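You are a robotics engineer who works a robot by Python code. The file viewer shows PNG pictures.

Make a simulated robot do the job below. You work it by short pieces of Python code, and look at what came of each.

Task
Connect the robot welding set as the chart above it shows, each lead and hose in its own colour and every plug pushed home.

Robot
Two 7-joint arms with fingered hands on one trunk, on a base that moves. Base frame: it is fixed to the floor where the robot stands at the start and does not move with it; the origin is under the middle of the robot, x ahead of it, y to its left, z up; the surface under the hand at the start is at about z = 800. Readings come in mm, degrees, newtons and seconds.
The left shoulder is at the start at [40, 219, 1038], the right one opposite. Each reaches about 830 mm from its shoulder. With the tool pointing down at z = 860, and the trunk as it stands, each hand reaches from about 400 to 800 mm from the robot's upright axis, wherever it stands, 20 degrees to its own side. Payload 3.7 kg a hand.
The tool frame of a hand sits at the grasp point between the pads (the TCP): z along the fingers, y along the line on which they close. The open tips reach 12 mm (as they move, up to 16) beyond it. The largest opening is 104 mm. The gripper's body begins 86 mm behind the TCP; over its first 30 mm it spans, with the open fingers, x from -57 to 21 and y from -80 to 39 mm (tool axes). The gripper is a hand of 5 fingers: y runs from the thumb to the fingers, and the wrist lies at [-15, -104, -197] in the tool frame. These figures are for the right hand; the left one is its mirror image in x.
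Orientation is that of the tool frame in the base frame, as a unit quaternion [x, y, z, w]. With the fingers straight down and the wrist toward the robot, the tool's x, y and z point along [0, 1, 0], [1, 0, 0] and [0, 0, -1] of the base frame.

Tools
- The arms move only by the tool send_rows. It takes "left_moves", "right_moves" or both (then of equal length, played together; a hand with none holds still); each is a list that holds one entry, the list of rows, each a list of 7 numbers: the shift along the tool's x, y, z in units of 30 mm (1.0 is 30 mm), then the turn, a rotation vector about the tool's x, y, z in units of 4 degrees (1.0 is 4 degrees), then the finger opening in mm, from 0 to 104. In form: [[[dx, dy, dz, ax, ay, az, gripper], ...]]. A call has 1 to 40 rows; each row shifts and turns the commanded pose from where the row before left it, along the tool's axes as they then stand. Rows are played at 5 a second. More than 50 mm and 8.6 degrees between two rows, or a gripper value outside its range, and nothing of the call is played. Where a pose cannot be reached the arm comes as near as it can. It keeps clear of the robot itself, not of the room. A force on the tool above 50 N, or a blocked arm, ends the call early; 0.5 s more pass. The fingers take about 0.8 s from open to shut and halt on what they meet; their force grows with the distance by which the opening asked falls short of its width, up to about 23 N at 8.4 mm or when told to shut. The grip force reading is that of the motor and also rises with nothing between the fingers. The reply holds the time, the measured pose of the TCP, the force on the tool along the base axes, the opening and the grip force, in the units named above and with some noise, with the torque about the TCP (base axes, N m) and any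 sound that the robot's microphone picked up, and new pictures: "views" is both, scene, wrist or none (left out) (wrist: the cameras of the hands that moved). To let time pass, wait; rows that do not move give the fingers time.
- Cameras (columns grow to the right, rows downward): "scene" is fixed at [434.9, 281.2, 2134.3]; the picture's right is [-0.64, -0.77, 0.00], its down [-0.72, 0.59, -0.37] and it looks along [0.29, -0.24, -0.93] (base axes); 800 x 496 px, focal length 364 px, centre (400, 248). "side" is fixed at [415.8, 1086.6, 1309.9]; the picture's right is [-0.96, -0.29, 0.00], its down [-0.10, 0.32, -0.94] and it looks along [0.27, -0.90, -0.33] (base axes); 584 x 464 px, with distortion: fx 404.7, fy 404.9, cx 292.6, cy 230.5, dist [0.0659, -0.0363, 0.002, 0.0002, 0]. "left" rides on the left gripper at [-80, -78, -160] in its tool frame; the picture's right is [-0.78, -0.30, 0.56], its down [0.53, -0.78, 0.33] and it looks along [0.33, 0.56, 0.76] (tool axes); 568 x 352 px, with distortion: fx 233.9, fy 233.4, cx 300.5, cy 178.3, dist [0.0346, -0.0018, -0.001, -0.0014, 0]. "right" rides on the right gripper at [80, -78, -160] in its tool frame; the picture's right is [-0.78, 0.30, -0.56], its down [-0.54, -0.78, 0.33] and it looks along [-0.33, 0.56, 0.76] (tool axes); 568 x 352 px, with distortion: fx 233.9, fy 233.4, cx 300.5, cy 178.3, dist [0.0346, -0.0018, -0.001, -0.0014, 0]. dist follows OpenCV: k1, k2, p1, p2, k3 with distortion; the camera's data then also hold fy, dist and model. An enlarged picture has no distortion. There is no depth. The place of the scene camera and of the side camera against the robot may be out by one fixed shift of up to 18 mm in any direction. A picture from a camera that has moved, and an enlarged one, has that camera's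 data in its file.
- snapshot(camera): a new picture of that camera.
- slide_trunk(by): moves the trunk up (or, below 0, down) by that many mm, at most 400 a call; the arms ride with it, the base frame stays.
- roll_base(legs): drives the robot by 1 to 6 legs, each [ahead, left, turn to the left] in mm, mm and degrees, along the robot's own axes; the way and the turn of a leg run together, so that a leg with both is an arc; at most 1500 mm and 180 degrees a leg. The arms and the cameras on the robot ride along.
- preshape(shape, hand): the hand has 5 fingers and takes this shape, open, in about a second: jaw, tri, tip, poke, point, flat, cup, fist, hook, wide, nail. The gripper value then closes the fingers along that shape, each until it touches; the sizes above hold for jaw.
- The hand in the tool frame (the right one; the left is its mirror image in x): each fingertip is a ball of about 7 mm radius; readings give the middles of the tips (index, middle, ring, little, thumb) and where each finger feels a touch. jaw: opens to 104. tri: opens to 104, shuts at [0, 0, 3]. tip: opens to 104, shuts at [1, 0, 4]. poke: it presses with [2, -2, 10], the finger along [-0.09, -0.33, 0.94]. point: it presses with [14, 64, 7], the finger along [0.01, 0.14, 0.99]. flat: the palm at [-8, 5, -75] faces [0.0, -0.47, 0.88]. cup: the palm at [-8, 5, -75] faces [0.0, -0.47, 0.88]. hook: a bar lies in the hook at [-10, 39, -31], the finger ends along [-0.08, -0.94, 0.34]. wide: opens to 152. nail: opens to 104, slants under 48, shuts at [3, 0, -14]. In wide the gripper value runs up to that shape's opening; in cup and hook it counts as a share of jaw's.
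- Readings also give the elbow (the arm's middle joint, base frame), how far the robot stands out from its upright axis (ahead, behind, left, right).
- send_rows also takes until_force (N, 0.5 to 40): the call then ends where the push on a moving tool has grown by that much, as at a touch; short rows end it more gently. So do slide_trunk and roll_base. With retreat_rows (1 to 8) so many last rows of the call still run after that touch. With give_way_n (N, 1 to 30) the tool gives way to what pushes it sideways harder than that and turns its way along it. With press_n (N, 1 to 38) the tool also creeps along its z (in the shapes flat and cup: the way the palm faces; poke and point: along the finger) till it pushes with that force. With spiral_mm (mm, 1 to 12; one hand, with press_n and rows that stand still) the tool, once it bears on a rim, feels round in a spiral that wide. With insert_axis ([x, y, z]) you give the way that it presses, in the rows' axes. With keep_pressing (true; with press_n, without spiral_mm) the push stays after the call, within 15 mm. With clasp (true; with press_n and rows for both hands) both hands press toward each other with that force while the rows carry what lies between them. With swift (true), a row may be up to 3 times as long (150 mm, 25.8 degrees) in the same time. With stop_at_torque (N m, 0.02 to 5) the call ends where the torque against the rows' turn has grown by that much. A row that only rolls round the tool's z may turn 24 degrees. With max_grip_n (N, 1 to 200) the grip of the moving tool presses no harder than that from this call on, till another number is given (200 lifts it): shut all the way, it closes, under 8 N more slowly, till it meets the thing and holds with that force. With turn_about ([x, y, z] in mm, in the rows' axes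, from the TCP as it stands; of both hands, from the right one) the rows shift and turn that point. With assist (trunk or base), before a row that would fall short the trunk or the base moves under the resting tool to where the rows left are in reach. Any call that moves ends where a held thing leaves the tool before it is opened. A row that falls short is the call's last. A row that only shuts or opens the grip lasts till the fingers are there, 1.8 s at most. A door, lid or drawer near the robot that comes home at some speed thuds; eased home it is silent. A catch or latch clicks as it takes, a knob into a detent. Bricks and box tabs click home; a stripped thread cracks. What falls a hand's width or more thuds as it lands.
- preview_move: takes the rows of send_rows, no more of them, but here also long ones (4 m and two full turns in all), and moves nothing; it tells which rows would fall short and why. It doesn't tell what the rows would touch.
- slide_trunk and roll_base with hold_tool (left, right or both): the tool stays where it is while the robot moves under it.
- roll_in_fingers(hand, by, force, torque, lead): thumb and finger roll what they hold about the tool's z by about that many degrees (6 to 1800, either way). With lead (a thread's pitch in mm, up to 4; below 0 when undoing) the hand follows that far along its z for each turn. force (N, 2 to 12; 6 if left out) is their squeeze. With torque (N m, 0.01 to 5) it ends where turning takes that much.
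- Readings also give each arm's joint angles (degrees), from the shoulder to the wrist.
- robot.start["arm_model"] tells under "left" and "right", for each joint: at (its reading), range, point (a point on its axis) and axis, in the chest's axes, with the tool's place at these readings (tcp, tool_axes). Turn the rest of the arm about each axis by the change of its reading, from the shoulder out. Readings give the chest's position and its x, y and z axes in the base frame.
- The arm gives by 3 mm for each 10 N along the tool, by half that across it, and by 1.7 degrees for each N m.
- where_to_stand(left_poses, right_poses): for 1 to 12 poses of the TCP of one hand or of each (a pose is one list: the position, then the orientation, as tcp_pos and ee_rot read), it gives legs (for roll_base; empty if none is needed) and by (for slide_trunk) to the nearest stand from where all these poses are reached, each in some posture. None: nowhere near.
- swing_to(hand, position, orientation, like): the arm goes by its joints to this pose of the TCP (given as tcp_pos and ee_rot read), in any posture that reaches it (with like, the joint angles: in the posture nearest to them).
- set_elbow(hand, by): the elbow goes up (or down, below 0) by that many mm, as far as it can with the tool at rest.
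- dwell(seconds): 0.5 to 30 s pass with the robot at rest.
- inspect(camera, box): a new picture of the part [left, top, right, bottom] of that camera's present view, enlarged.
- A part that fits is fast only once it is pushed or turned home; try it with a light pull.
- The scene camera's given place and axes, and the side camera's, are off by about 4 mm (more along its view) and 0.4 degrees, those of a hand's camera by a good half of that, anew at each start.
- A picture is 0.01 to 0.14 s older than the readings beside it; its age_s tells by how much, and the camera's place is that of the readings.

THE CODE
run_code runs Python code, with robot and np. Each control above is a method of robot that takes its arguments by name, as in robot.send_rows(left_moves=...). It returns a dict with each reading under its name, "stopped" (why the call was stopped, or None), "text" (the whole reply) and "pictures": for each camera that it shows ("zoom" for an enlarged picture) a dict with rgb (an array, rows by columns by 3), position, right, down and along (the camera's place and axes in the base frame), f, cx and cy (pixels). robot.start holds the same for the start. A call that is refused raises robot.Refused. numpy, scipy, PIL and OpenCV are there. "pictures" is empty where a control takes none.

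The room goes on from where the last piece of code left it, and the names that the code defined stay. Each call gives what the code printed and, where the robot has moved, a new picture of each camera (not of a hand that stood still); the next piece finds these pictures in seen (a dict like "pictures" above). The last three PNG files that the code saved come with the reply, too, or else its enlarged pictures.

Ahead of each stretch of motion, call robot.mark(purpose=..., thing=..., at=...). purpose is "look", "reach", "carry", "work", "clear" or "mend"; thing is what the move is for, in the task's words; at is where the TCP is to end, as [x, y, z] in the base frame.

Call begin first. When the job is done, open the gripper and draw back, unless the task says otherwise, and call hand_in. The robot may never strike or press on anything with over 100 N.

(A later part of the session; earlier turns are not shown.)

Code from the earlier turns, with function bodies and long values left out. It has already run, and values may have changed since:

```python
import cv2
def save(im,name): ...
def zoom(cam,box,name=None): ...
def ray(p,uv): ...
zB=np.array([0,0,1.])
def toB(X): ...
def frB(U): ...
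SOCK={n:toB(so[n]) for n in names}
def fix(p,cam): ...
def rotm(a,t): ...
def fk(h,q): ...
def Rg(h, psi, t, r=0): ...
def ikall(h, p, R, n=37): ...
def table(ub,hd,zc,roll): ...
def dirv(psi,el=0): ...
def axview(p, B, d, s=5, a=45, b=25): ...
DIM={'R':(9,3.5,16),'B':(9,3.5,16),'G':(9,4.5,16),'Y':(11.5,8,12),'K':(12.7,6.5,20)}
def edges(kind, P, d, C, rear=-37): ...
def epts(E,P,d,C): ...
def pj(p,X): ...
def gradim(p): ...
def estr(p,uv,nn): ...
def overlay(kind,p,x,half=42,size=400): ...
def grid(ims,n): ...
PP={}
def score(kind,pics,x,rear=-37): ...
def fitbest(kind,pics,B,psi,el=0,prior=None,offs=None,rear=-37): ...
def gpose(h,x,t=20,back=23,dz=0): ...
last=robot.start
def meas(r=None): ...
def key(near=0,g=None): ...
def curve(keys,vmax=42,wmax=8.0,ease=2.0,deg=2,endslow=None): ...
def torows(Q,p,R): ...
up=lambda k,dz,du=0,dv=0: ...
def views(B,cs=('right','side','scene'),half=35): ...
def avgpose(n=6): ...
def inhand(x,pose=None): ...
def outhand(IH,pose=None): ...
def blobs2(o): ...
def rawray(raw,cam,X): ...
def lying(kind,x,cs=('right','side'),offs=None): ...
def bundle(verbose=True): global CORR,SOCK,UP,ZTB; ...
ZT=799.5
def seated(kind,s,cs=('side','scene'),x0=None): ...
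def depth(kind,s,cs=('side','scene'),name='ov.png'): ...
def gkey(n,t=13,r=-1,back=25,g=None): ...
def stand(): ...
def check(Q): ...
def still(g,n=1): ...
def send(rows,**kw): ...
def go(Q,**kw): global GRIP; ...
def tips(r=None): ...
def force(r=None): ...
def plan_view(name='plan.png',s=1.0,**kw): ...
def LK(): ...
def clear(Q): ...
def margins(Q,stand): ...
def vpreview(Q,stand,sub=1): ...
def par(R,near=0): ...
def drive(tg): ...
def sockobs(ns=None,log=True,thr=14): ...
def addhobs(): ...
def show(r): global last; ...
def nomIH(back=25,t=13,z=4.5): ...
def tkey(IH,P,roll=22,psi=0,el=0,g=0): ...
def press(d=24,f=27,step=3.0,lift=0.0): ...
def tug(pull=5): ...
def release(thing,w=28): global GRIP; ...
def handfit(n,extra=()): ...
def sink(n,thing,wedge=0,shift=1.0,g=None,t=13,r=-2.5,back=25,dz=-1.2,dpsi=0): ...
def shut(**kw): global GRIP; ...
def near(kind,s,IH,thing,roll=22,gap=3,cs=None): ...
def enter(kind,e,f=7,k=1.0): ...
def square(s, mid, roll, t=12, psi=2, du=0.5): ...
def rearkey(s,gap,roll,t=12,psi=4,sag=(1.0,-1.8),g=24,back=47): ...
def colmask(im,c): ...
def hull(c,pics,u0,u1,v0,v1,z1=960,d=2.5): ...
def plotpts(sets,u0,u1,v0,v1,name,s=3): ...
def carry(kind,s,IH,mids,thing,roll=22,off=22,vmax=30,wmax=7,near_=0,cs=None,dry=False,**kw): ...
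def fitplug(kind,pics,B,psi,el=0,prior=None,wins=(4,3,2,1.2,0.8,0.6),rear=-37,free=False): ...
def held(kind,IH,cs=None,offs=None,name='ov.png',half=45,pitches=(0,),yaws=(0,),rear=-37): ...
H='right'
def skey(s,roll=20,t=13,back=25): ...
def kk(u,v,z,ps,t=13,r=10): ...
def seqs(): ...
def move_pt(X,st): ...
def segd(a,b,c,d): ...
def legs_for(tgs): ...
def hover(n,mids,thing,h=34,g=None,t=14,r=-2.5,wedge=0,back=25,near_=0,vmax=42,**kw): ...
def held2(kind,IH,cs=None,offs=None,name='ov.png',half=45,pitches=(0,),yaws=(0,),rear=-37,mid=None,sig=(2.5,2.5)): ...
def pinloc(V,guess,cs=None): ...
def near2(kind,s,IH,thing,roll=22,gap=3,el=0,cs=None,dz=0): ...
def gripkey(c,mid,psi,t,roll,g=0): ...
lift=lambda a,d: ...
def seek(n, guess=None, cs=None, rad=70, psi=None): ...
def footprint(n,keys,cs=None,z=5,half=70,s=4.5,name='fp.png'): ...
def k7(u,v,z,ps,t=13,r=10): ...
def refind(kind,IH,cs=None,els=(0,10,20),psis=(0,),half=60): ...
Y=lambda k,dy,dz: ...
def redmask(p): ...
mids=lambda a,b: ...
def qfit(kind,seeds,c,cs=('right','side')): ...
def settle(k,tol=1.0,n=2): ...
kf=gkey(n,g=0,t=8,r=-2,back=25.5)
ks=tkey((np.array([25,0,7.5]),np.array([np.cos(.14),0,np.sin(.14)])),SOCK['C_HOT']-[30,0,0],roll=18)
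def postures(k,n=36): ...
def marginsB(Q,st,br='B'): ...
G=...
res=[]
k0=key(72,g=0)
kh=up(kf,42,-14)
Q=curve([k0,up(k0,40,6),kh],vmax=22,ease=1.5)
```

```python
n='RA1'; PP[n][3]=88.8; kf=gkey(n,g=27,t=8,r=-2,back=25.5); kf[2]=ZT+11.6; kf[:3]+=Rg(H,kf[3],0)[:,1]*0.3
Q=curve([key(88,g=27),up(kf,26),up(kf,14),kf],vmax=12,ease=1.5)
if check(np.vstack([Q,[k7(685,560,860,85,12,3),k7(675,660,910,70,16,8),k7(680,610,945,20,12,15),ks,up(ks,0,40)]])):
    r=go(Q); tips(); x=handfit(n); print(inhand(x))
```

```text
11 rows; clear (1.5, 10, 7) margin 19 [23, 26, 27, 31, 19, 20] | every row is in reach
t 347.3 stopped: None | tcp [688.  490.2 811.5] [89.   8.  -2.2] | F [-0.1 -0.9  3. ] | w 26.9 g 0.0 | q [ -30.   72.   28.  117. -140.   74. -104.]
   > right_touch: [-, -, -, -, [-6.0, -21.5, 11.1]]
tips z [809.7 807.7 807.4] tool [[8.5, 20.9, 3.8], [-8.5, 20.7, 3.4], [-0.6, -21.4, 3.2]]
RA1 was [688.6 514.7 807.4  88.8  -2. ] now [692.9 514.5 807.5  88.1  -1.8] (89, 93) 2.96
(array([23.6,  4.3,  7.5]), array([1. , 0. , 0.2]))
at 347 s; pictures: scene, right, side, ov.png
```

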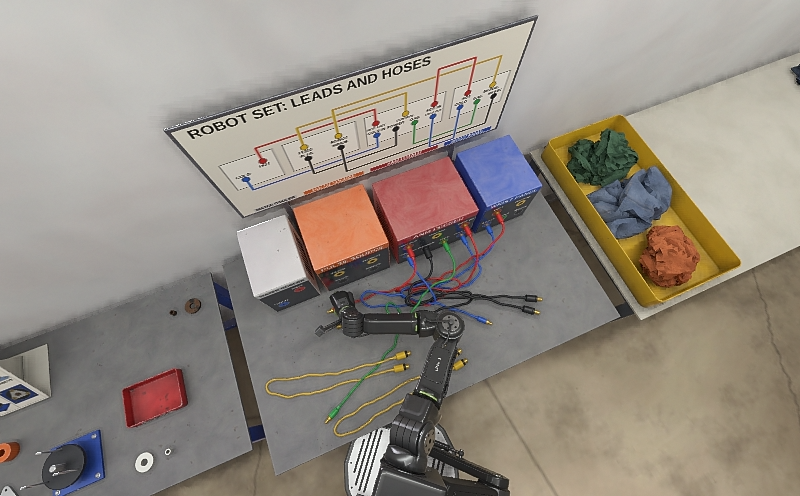

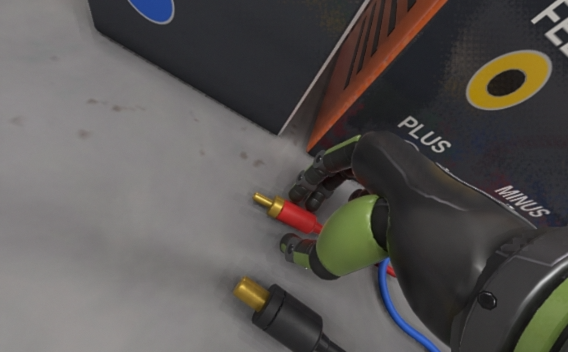

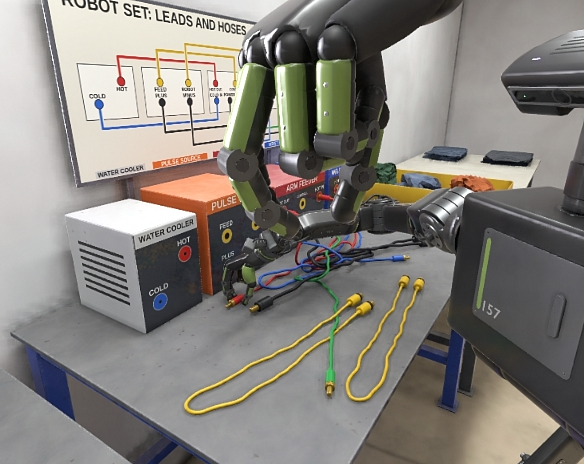

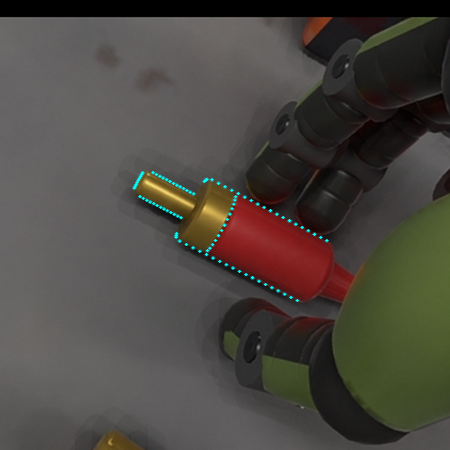

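```python
k0=key(88,g=27); k1=up(k0,0.8,3.0,-1.5); k2=k1.copy(); k2[6]=0
r=go([k1,k2,k2,k2,k2],max_grip_n=15); tips()
I0=inhand(PP['RA1']); x,IH,V=held2('R',(I0[0]*[1,0.3,1],I0[1]*[1,0,1]),cs=('right','side'),offs=[(0,0,0)])
T_=np.array(last['right_fingertips'])[[0,1,4]]; tc=last['right_touch']; bias=[round(tc[i][2]-T_[j,2],1) if tc[i] else None for j,i in enumerate((0,1,4))]; print('bias',bias)
```

```text
t 349.2 stopped: None | tcp [693.3 488.7 813.4] [89.   8.1 -2.1] | F [-0.2  0.5  1.3] | w 7.9 g 15.0 | q [ -30.   72.   28.  117. -140.   74. -105.]
   > right_mean force: [-0.06, 0.11, 1.3]
   > right_touch: [[9.3, 7.2, 5.1], [-8.8, 9.5, 4.2], -, -, [0.2, -9.0, 3.8]]
tips z [809.5 808.7 810. ] tool [[9.2, 11.2, 5.7], [-7.2, 13.8, 4.2], [-0.6, -12.4, 2.9]]
held [693.7 512.7 805.5  93.7   0.8] (171, 176) 2.76 hand off [ 0.   0.6 -0.4] in hand [22.7 -0.2 11.2] pitch 7.1 yaw -4.7 mid [0.  1.6 8.4]
bias [np.float64(-0.6), np.float64(0.0), np.float64(0.9)]
at 349 s; pictures: scene, right, side, ov.png
```

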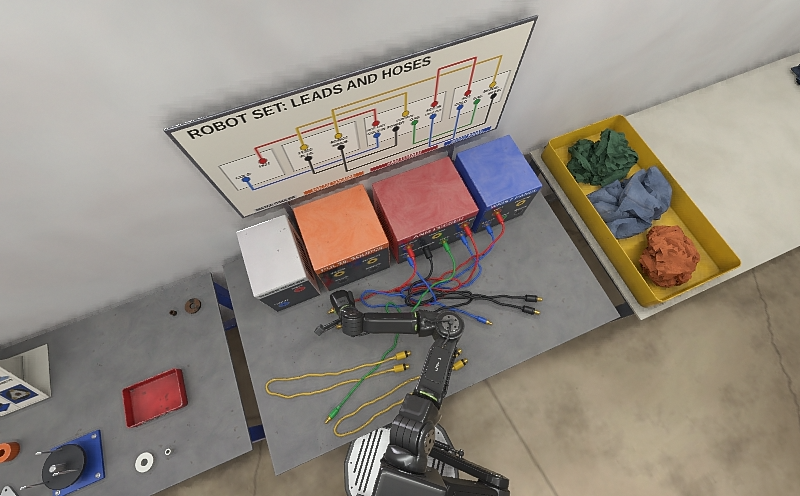

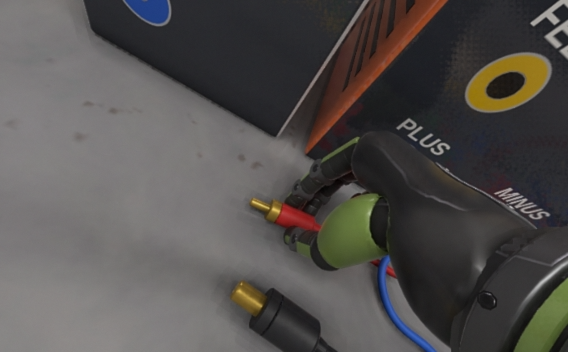

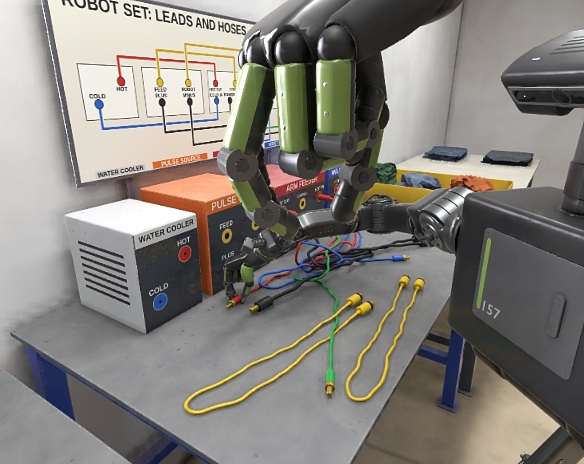

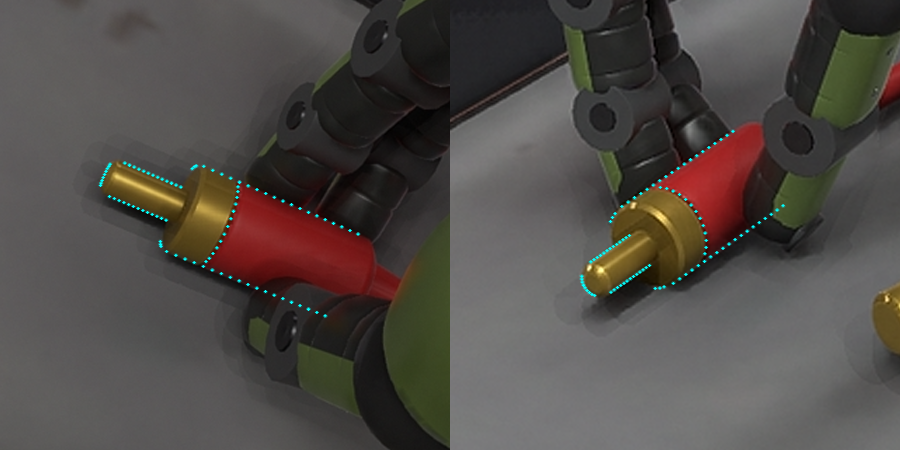

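```python
IHg=(np.array([23.5,-0.5,8.5]),np.array([np.cos(0.14),-0.05,np.sin(0.14)]))
mids=lambda a,b:[k7(688,505,850,88,12,2),k7(678,620,890,85,18,5),k7(668,690,925,60,18,10),k7(672,610,946,15,12,16)]
x,IH,V=carry('R','C_HOT',IHg,mids,'red hose plug to HOT of the cooler',roll=18,off=13,near_=89,vmax=26,cs=('right','side'))
```

```text
22 rows; clear (-5.0, 21, 5) margin 17 [28, 29, 30, 33, 33, 25, 23, 18, 18, 17, 17] | every row is in reach
path clearance (26.9, 0, 7) home clearance (3.4, 0, 7)
t 353.9 stopped: None | tcp [711.8 576.8 947.6] [-3.   6.8 18.1] | F [ 0.3 -0.6 -0.7] | w 8.6 g 15.2 | q [-43. 131.  30.  78. -71.  93. -23.]
   > right_touch: [[8.7, 7.1, 3.4], [-8.9, 8.6, 2.5], -, -, [0.1, -8.4, 3.4]]
tips z [940.3 938.5 949.5] tool [[8.9, 11.4, 5.0], [-7.2, 13.8, 4.2], [-1.0, -14.1, 2.5]]
aim [712.1 576.4 949.7  -3.    7.1  18.    0. ]
held [737.6 580.9 944.2   4.1   0.1] (150, 159) 2.66 hand off [-1.  -0.8 -0.6] in hand [24.8 -4.2  8. ] pitch 8.9 yaw -6.8 mid [ 0.  -1.2  4.1]
at 354 s; pictures: scene, right, side, ov.png
```

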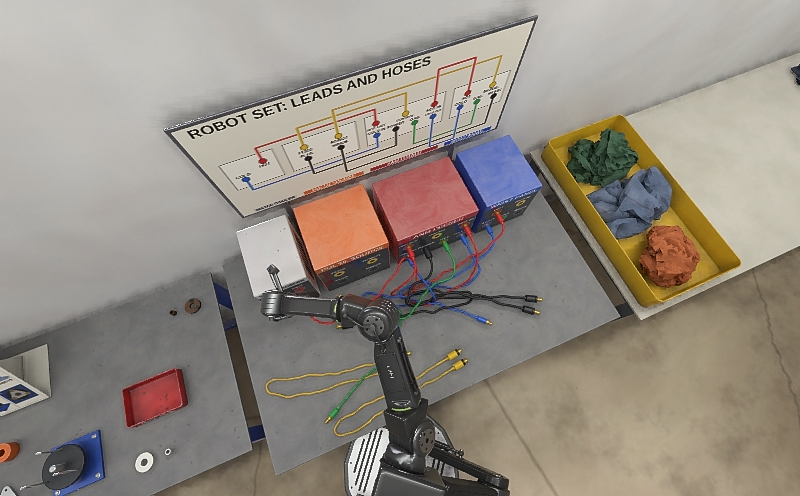

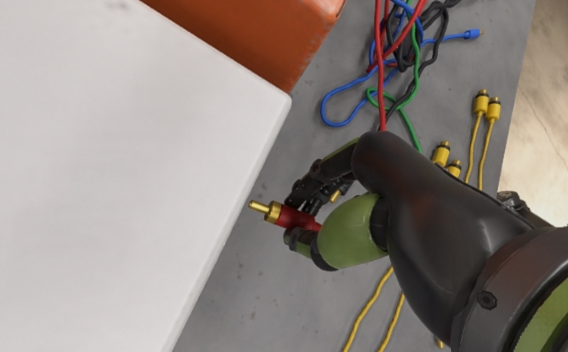

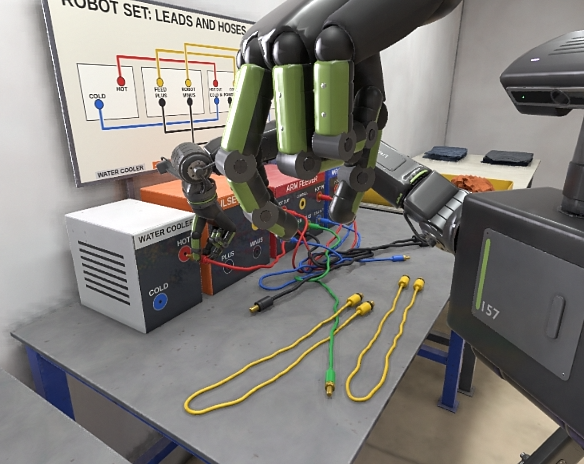

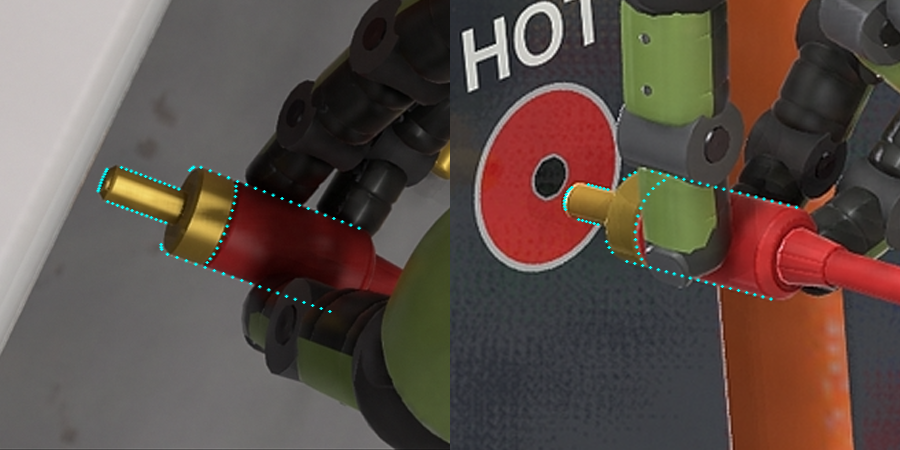

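```python
def approach(kind,s,IH,thing,roll,gap=2.2,el=0,cs=('right','side'),f=5,smin=2.0,depth=None):
    L=DIM[kind][2]; S=SOCK[s]; ks=tkey(IH,S-[gap,0,0]-L*dirv(0,el),roll=roll,el=el); k0=key(0,g=0); mid=ks.copy(); mid[0]=(k0[0]+ks[0])/2
    print('aim',ks,'home clearance',clear([up(ks,0,gap+L)])); robot.mark(purpose='work',thing=thing,at=frB(up(ks,0,L+gap)[:3]).tolist())
    go(curve([k0,mid,ks],vmax=10,wmax=4,ease=1)); ims=[]
    def look(tag):
        xp=outhand(IH); x,s_,V=qfit(kind,[(xp[:3],xp[3],xp[4]),(xp[:3]-[0,0,2],xp[3],xp[4]-5),(xp[:3]+[0,0,2],xp[3],xp[4]+5)],xp[:3]-5*dirv(0),cs=cs)
        e=x[:3]+L*dirv(x[3],x[4])-S; print(tag,x,s_,'tip',e); ims.extend(overlay(kind,V[c],x,half=40,size=400) for c in V); return x,s_,e
    x,s_,e=look('near'); IH=inhand(x); ok=s_>smin and np.abs(e[1:]).max()<6 and e[0]<0.3 and abs(x[3])<8 and abs(x[4]-el)<8
    if ok:
        a=up(key(0,g=0),-e[2],max(0,-e[0]-2.0),-e[1])
        if np.abs(e[1:]).max()>1.2:
            go([a,a]); d_=a[:3]-meas()[0]; print('left over',d_)
        go([a]+[up(a,0,d) for d in np.arange(1.5,(depth or L)+3,2.5)],until_force=f); tips(); x,s_,e=look('in'); IH=inhand(x)
    save(grid(ims,len(cs)),'ov.png'); return x,IH,e
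x,IH,e=approach('R','C_HOT',IH,'red hose plug into HOT of the cooler',18)
```

```text
aim [721.2 575.  948.   -7.1   6.7  18.    0. ] home clearance (13.4, 0, 9)
t 355.0 stopped: None | tcp [719.  573.9 949.9] [-7.   6.4 18. ] | F [-0.4 -0.9 -0.2] | w 8.2 g 15.4 | q [-44. 132.  30.  75. -69.  94. -21.]
   > right_touch: [[8.9, 7.7, 5.2], [-9.4, 8.8, 3.2], -, -, [0.1, -8.7, 4.3]]
near [747.5 576.  944.9  -1.2  -0.4] 2.01 tip [-2.  -1.6  0.2]
t 355.5 stopped: None | tcp [719.9 575.9 950.5] [-7.   6.4 18. ] | F [-0.5  0.6  0.4] | w 8.2 g 14.9 | q [-45. 132.  30.  74. -69.  94. -22.]
   > right_touch: [[10.0, 6.4, 4.8], [-9.5, 9.3, 3.2], -, -, [0.2, -8.6, 4.4]]
left over [-0.9 -0.4 -0.8]
t 357.5 stopped: stopped in row 8 (right hand): the force on the tool changed by as much as was asked; the commanded pose now lies on the row's line, as far along as the tool got | tcp [730.4 574.8 947.7] [-7.   6.7 17.9] | F [ 1.3 -0.4 -1.3] | w 8.2 g 14.9 | q [-47. 132.  32.  72. -70.  94. -23.]
   > right_touch: [[8.6, 6.9, 5.8], [-9.0, 9.5, 2.7], -, -, [1.6, -9.3, 4.8]]
tips z [940.5 938.9 949.5] tool [[8.9, 11.4, 5.0], [-9.6, 12.6, 4.1], [0.9, -14.3, 2.8]]
in [759.9 574.6 942.5  -4.9  -1.8] 1.49 tip [10.3 -4.1 -2.5]
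at 358 s; pictures: scene, right, side, ov.png
```

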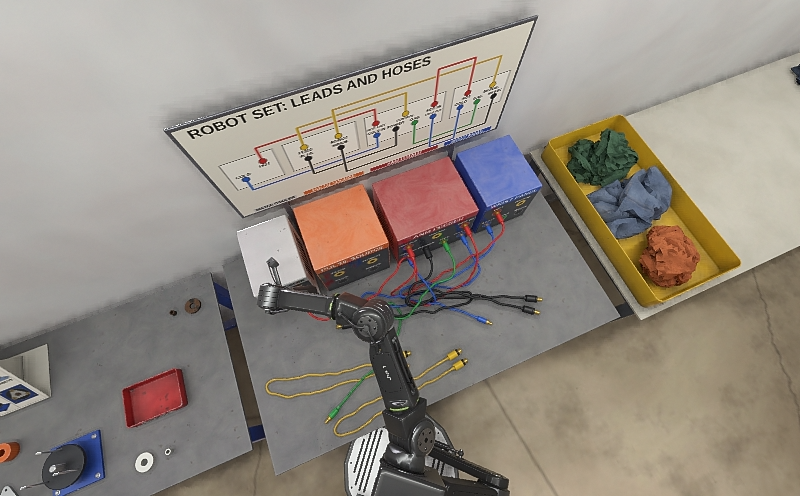

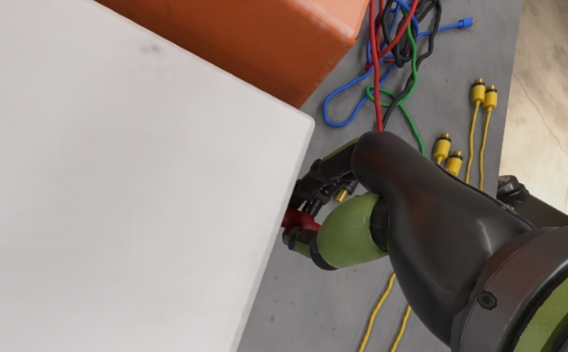

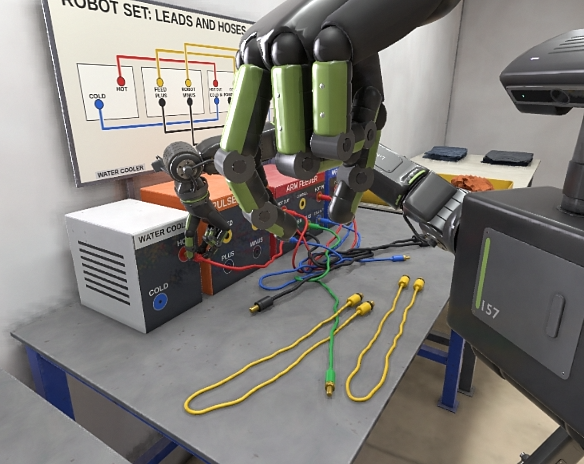

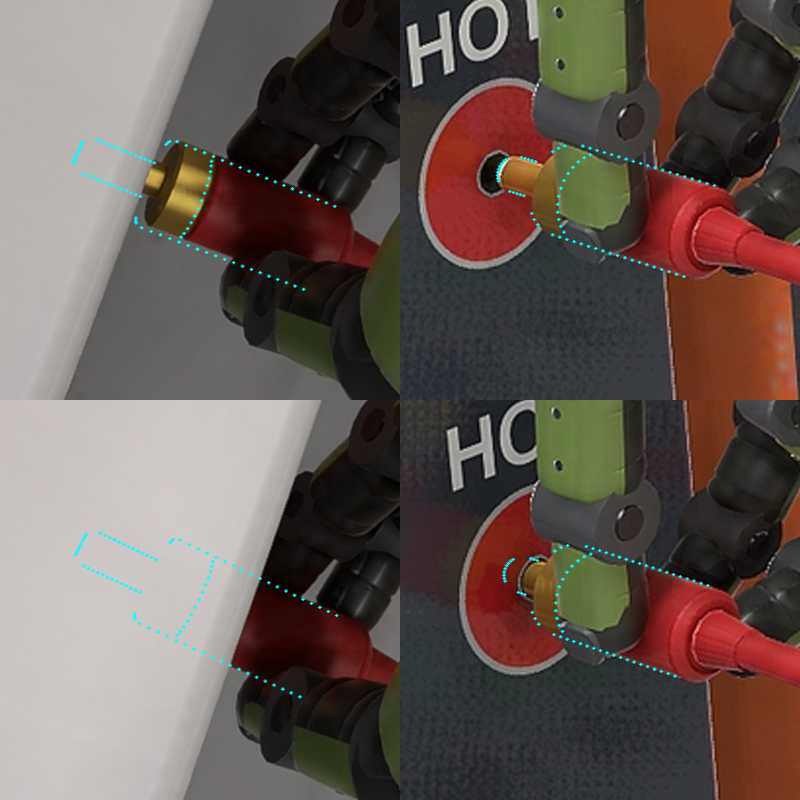

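```python
S=SOCK['C_HOT']; k0=key(0,g=0); r=go([k0,k0],max_grip_n=200); r=press(d=21,f=27)
V=views(S-[25,0,0],cs=('side',),half=42); save(axview(V['side'],S-[20,0,0],dirv(0),s=7,a=42,b=22),'a.png'); print(clear([key(0)]))
```

```text
t 358.2 stopped: None | tcp [730.7 574.9 947.6] [-7.   6.7 17.9] | F [3.  1.6 0. ] | w 8.3 g 23.2 | q [-47. 132.  32.  72. -70.  94. -23.]
   > right_mean force: [1.65, -0.36, -0.17]
   > right_touch: [[8.5, 6.6, 3.7], [-9.2, 8.6, 3.1], -, -, [0.6, -8.8, 3.2]]
t 360.0 stopped: None | tcp [740.5 575.6 949.2] [-7.3  5.9 17.6] | F [-17.5  -2.7   0.1] | w 8.1 g 23.4 | q [-50. 134.  32.  66. -69.  94. -27.]
   > right_touch: [[7.7, 7.6, 4.6], [-8.4, 9.2, 3.0], -, -, [-1.7, -8.2, 3.0]]
   > heard: snap
tips z [942.8 940.8 949.6] tool [[9.2, 11.4, 4.1], [-7.2, 13.2, 3.9], [-3.1, -12.5, 3.2]]
(11.6, 0, 9)
at 360 s; pictures: scene, right, left, side, a.png
```

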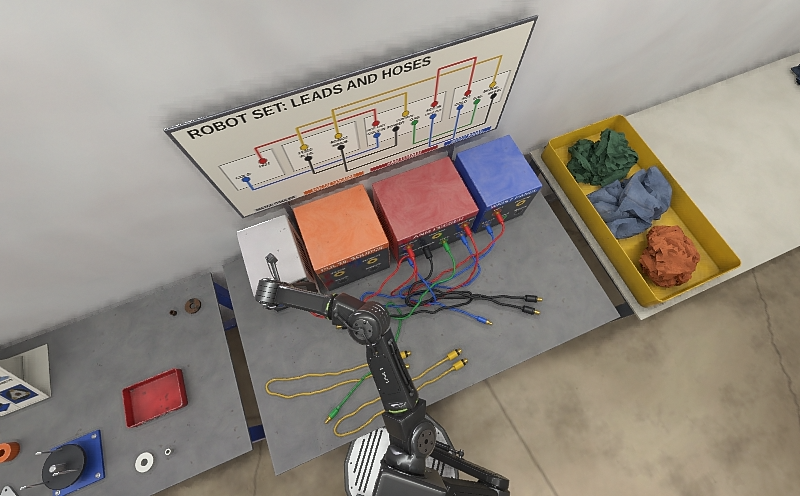

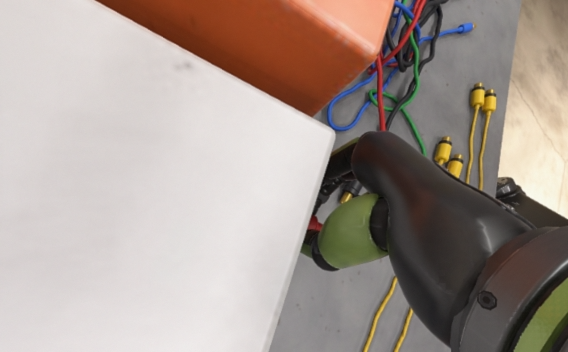

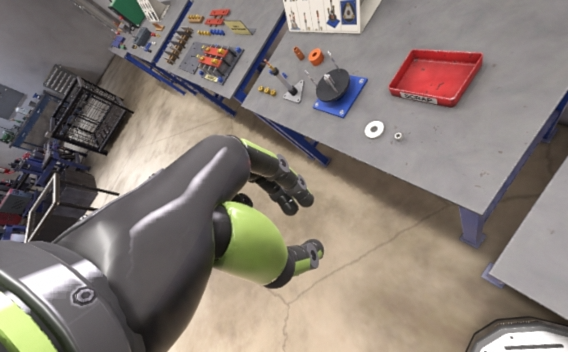

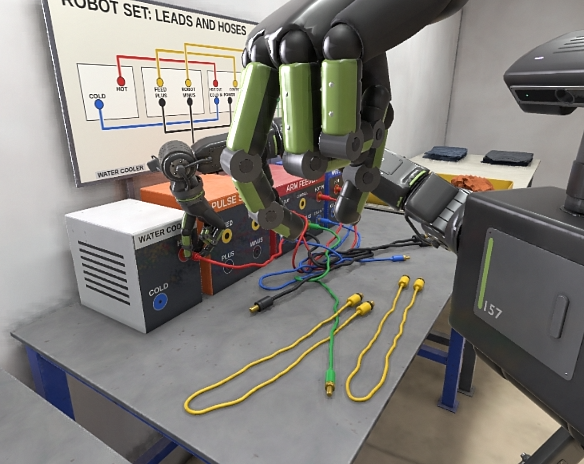

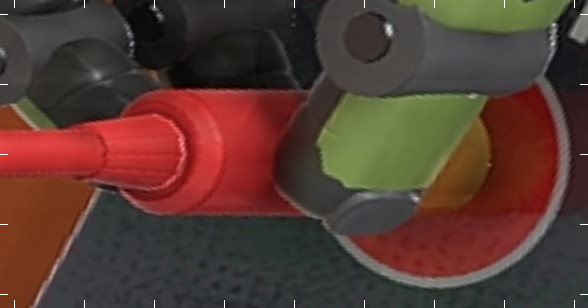

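```python
r=tug(4)
if force()[0]<1.5: k0=key(0,g=0); r=go([up(k0,0,-(4-force()[0])/1.8)])
V=views(S-[25,0,0],cs=('side',),half=42); save(axview(V['side'],S-[20,0,0],dirv(0),s=7,a=42,b=22),'a.png')
if force()[0]>1.0: r=release('red hose plug',28)
z=zoom('side',[170,200,390,330]); save(cv2.resize(z['rgb'],None,fx=2,fy=2),'s.png')
T=plan_view('plan.png',s=1.8,u0=280,v0=-105,v1=660)
```

```text
t 361.1 stopped: None | tcp [737.5 575.7 948.3] [-7.1  6.8 17.8] | F [ 4.2 -0.6  1.4] | w 7.7 g 23.1 | q [-48. 133.  32.  69. -70.  94. -24.]
   > right_touch: [[10.0, 6.4, 4.1], [-9.2, 9.2, 3.0], -, -, [0.6, -8.2, 2.4]]
t 363.9 stopped: None | tcp [738.1 575.9 948.7] [-7.3  6.6 17.7] | F [0.5 0.6 0.3] | w 29.9 g 0.0 | q [-48. 133.  32.  69. -69.  94. -25.]
   > right_mean force: [0.28, 0.14, 0.0]
at 364 s; pictures: scene, right, left, side, a.png, s.png, plan.png
```

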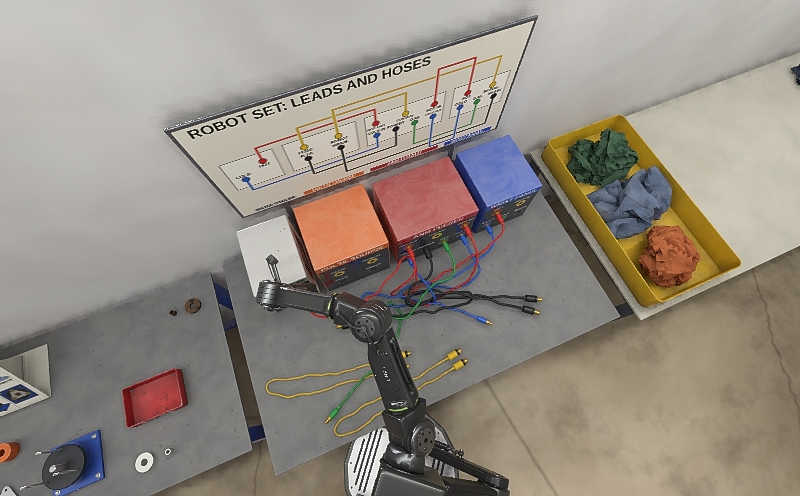

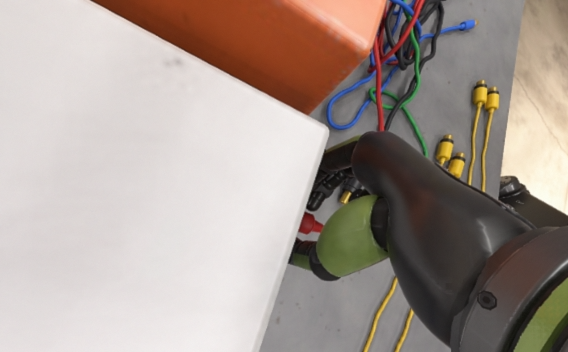

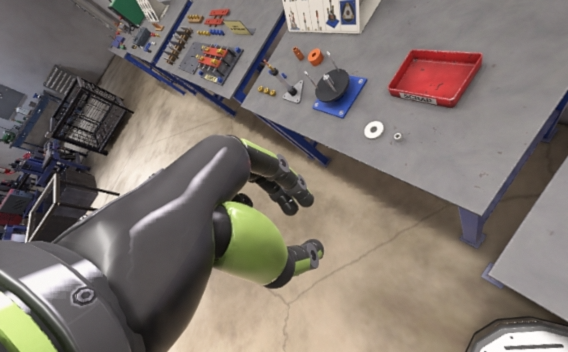

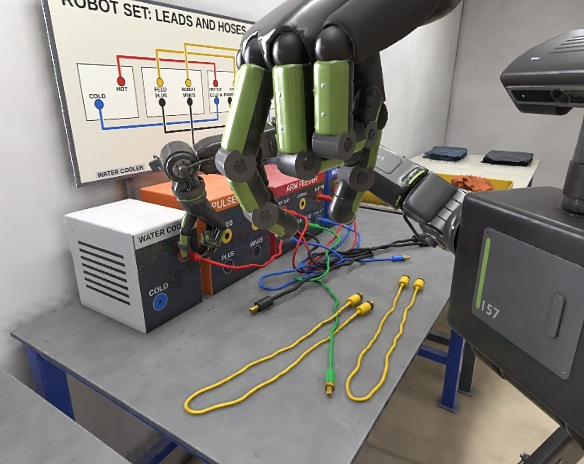

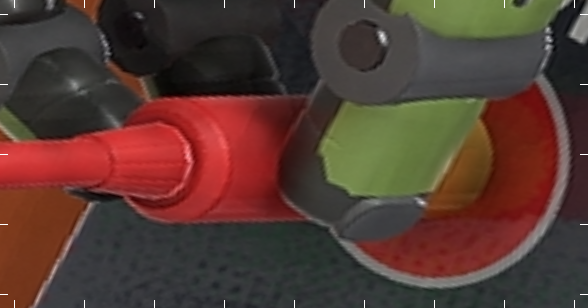

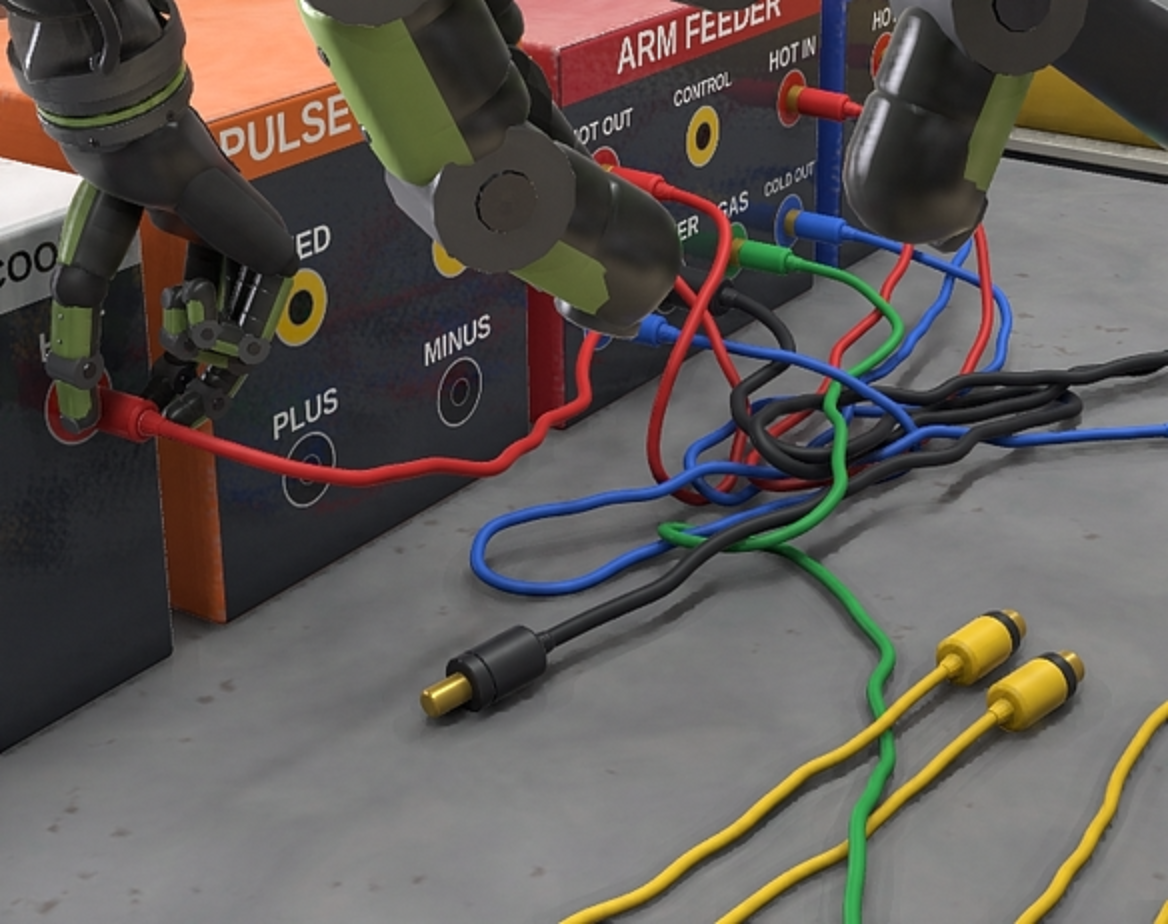

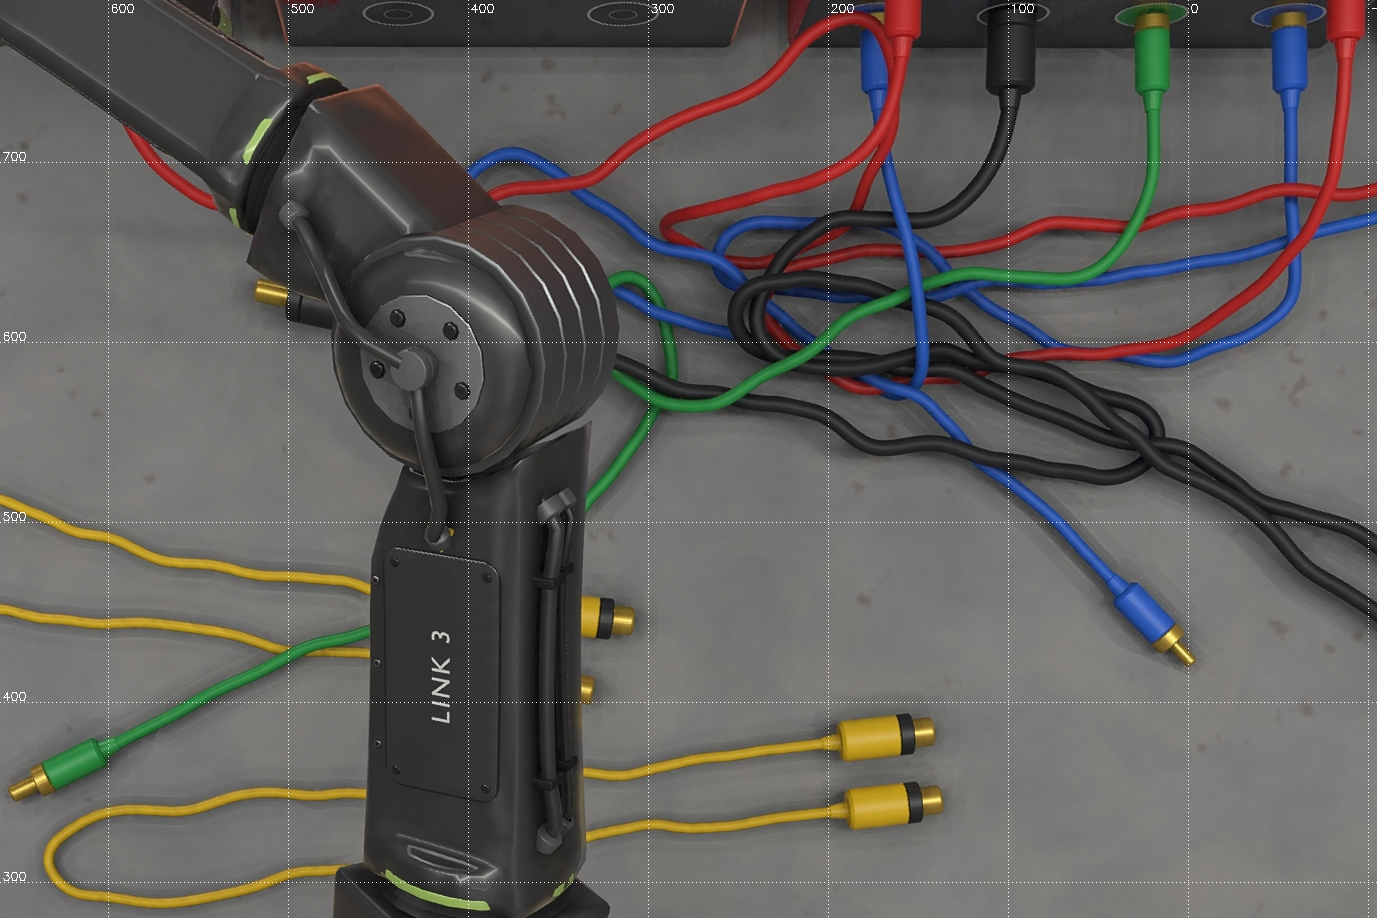

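```python
z=fix(zoom('side',[170,200,390,330]),'side'); sc_=fix(zoom('scene',[290,235,440,340]),'scene'); hr=fix(robot.snapshot(camera='right')['pictures']['right'],'right')
def cmask(p,col):
    hsv=cv2.cvtColor(p['rgb'],cv2.COLOR_RGB2HSV); h,s,v=hsv[...,0],hsv[...,1],hsv[...,2]
    m={'R':((h<5)|(h>172))&(s>120)&(v>110),'B':(h>103)&(h<118)&(s>120)&(v>80),'G':(h>55)&(h<75)&(s>110)&(v>70),'Y':(h>19)&(h<28)&(s>140)&(v>120)}[col]; return m.astype(np.uint8)
Ds=[(p_,cv2.distanceTransform(cmask(p_,'R'),cv2.DIST_L2,3)) for p_ in (sc_,hr)]
for px in [(200,443),(260,465),(330,478),(380,473),(430,465),(490,468),(540,435),(580,400),(585,360)]:
    o,v=ray(z,np.array(px)/2); v=v/np.linalg.norm(v); ts=np.arange(800,1300,1.0); X=o+ts[:,None]*v; B_=toB(X); s=0
    for p_,D in Ds:
        uv=pj(p_,X).round().astype(int); h_,w_=D.shape; ok=(uv[:,0]>=0)&(uv[:,0]<w_)&(uv[:,1]>=0)&(uv[:,1]<h_)&(B_[:,0]<760)&(B_[:,2]>850)&(B_[:,0]>600)
        s=s+np.where(ok,np.minimum(D[uv[:,1].clip(0,h_-1),uv[:,0].clip(0,w_-1)],2),0)
    c=[i for i in range(1,len(s)-1) if s[i]>0.9 and s[i]>=s[max(0,i-8):i+8].max()]; print(px,[ (B_[i].round(),round(s[i],1)) for i in c[::3]][:4])
PP['KA2']=lying('K',np.array([627,500,812.2,82,0.]),cs=('side',))
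```

```text
(200, 443) []
(260, 465) [(array([674., 565., 933.]), np.float32(2.0)), (array([676., 563., 931.]), np.float32(2.0))]
(330, 478) [(array([655., 544., 923.]), np.float32(2.0)), (array([657., 542., 922.]), np.float32(2.0))]
(380, 473) []
(430, 465) []
(490, 468) []
(540, 435) [(array([652., 398., 890.]), np.float32(1.9)), (array([654., 396., 889.]), np.float32(1.9)), (array([662., 385., 883.]), np.float32(2.0)), (array([664., 383., 882.]), np.float32(2.0))]
(580, 400) [(array([668., 343., 885.]), np.float32(3.9)), (array([676., 331., 880.]), np.float32(2.0)), (array([678., 328., 878.]), np.float32(2.0)), (array([680., 326., 877.]), np.float32(2.0))]
(585, 360) [(array([659., 352., 912.]), np.float32(2.0)), (array([660., 349., 911.]), np.float32(2.0)), (array([662., 347., 910.]), np.float32(2.0)), (array([663., 345., 909.]), np.float32(2.0))]
plug [624.4 497.9 812.3  79.6  -2.6] (96, 99) 2.39
at 364 s; pictures: ov.png
```

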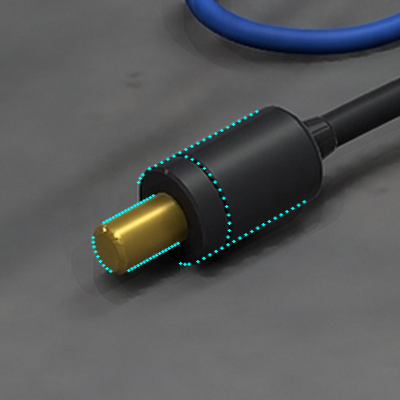

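```python
def k8(u,v,z,ps,t,r,g): return np.array([u,v,z,ps,t,r,g],float)
x=hover('KA2',lambda a,b:[lift(a,60),k8(610,545,1000,30,12,8,33),k8(565,490,930,70,14,-4,33),k8(580,475,855,80,15,-7,33)],'black lead plug',h=30,g=33,t=15,r=-7,vmax=36)
```

```text
17 rows; clear (17.1, 0, 8) margin -1 [19, 17, 14, 17, 15, 3, -1, 4, 8] | right hand would fall short: row 12, 13 (row 12: joint 4 at its end (1 is at the shoulder); short by 12.0 mm and 4.0 degrees; another posture of the arm reaches the last pose; with assist the robot looks for a place from which the rows are in reach)
at 364 s; pictures: scene, side
```

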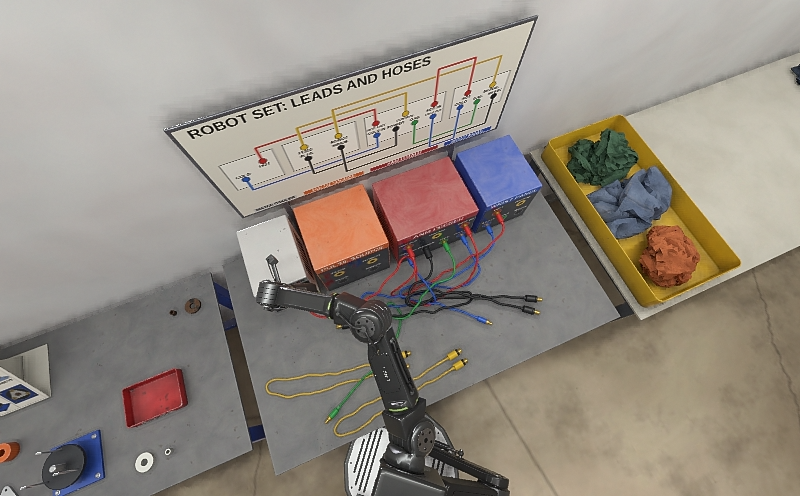

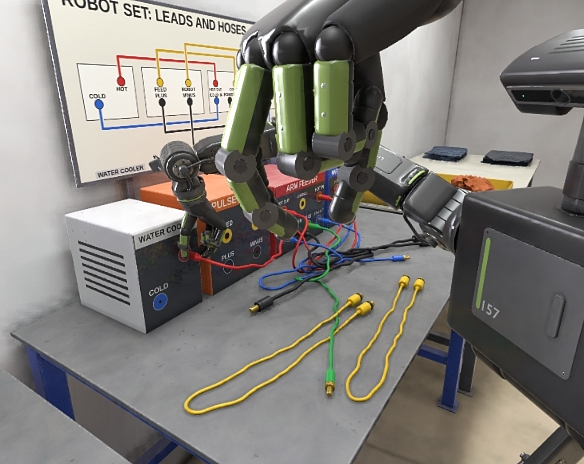

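```python
x=hover('KA2',lambda a,b:[lift(a,60),k8(640,610,1000,20,8,12,33),k8(595,600,915,65,10,2,33),k8(605,545,850,80,13,-3,33)],'black lead plug',h=30,g=33,t=14,r=-4,vmax=36)
```

```text
18 rows; clear (16.9, 0, 8) margin 7 [19, 16, 13, 14, 19, 22, 12, 8, 7] | every row is in reach
path clearance (16.9, 0, 8)
t 368.6 stopped: None | tcp [618.1 472.9 842.6] [79.6 14.  -4.2] | F [ 0.6  0.3 -0.1] | w 32.9 g 0.0 | q [  13.  118.  -43.  137. -145.   55.  -47.]
KA2 was [624.4 497.9 812.3  79.6  -2.6] now [626.2 498.3 811.7  78.   -2.4] (87, 88) 2.19
at 369 s; pictures: scene, right, side, ov.png
```

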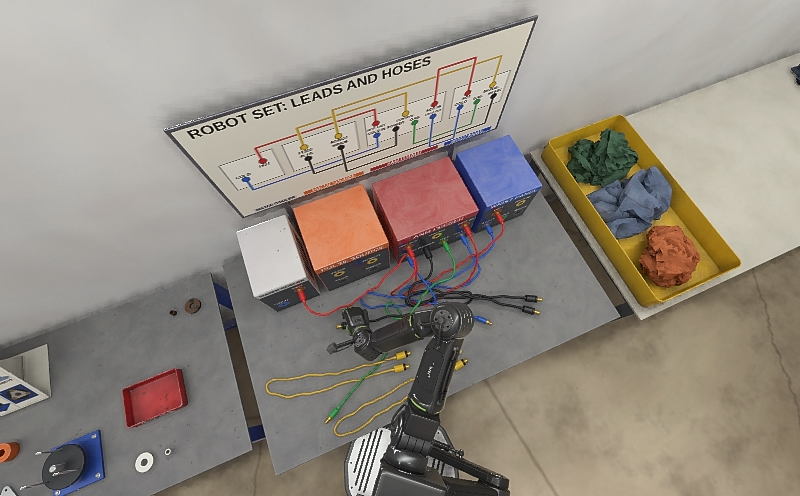

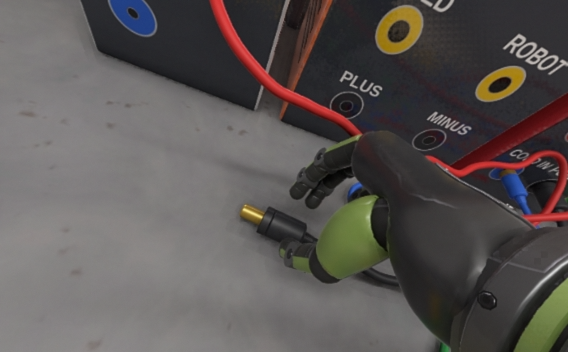

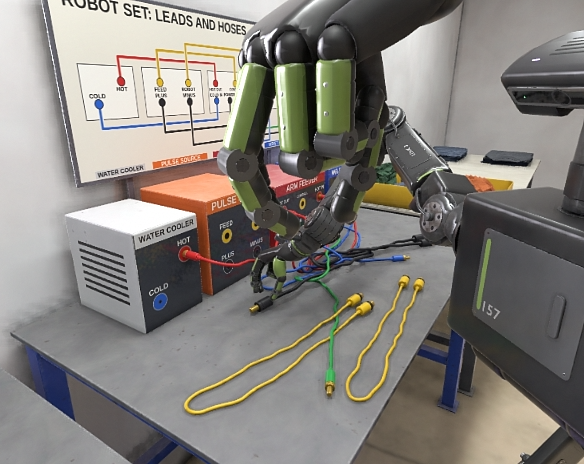

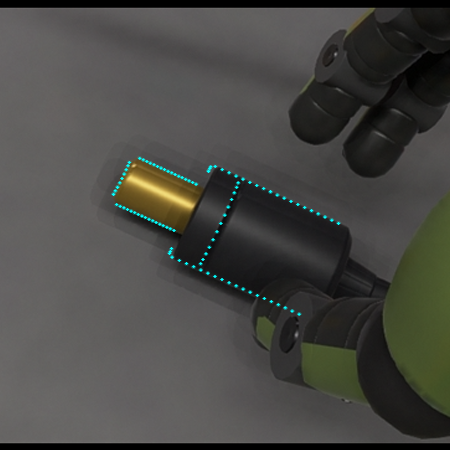

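```python
k=sink('KA2','black lead plug',wedge=0,shift=0,g=33,t=14,r=-3,back=23.5,dz=-1.0)
x=handfit('KA2'); I0=inhand(x); print(I0)
if abs(I0[0][1])<5 and 19<I0[0][0]<26:
    r=show(send(still(0,5),max_grip_n=200)); tips(); GRIP=0
    x,IH,V=refind('K',(I0[0]-[0,0,5],I0[1]),els=(-10,0,10),half=45)
```

```text
t 369.8 stopped: None | tcp [623.4 474.7 813.6] [78.4 14.3 -3.2] | F [-0.1 -0.2  2. ] | w 33.8 g 0.0 | q [  10.  111.  -43.  134. -148.   58.  -46.]
   > right_touch: [-, -, -, -, [-6.3, -26.2, 11.4]]
aim [621.4 475.3 813.   78.   14.   -3.   33. ]
tips z [813.1 810.1 808.8] tool [[9.3, 23.1, 4.2], [-9.7, 23.0, 2.5], [-0.2, -24.0, 3.5]]
KA2 was [626.2 498.3 811.7  78.   -2.4] now [625.4 496.7 811.8  77.6  -4. ] (89, 89) 2.08
(array([20.9, -2.5,  7. ]), array([0.9, 0. , 0.3]))
t 371.7 stopped: None | tcp [623.3 474.3 812.6] [78.4 14.3 -3.2] | F [-0.6 -0.3  0.4] | w 17.0 g 15.4 | q [  10.  111.  -43.  134. -148.   58.  -46.]
   > right_mean force: [-0.28, -0.17, 1.53]
   > right_touch: [[10.7, 11.3, 2.4], [-9.9, 8.5, 2.3], -, -, [0.2, -13.1, 1.5]]
tips z [811.5 807.9 808.3] tool [[9.0, 15.1, 4.3], [-8.6, 11.7, 3.3], [-0.3, -16.5, 3.4]]
held [627.7 495.5 811.1  78.3  -9.4] (166, 181) 2.17 hand off [-0.6  0.  -0.4] in hand [20.6 -0.1  6.8] pitch 23.6 yaw -0.4 mid [ 0.   0.1 -2.3]
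at 372 s; pictures: scene, right, side, ov.png
```

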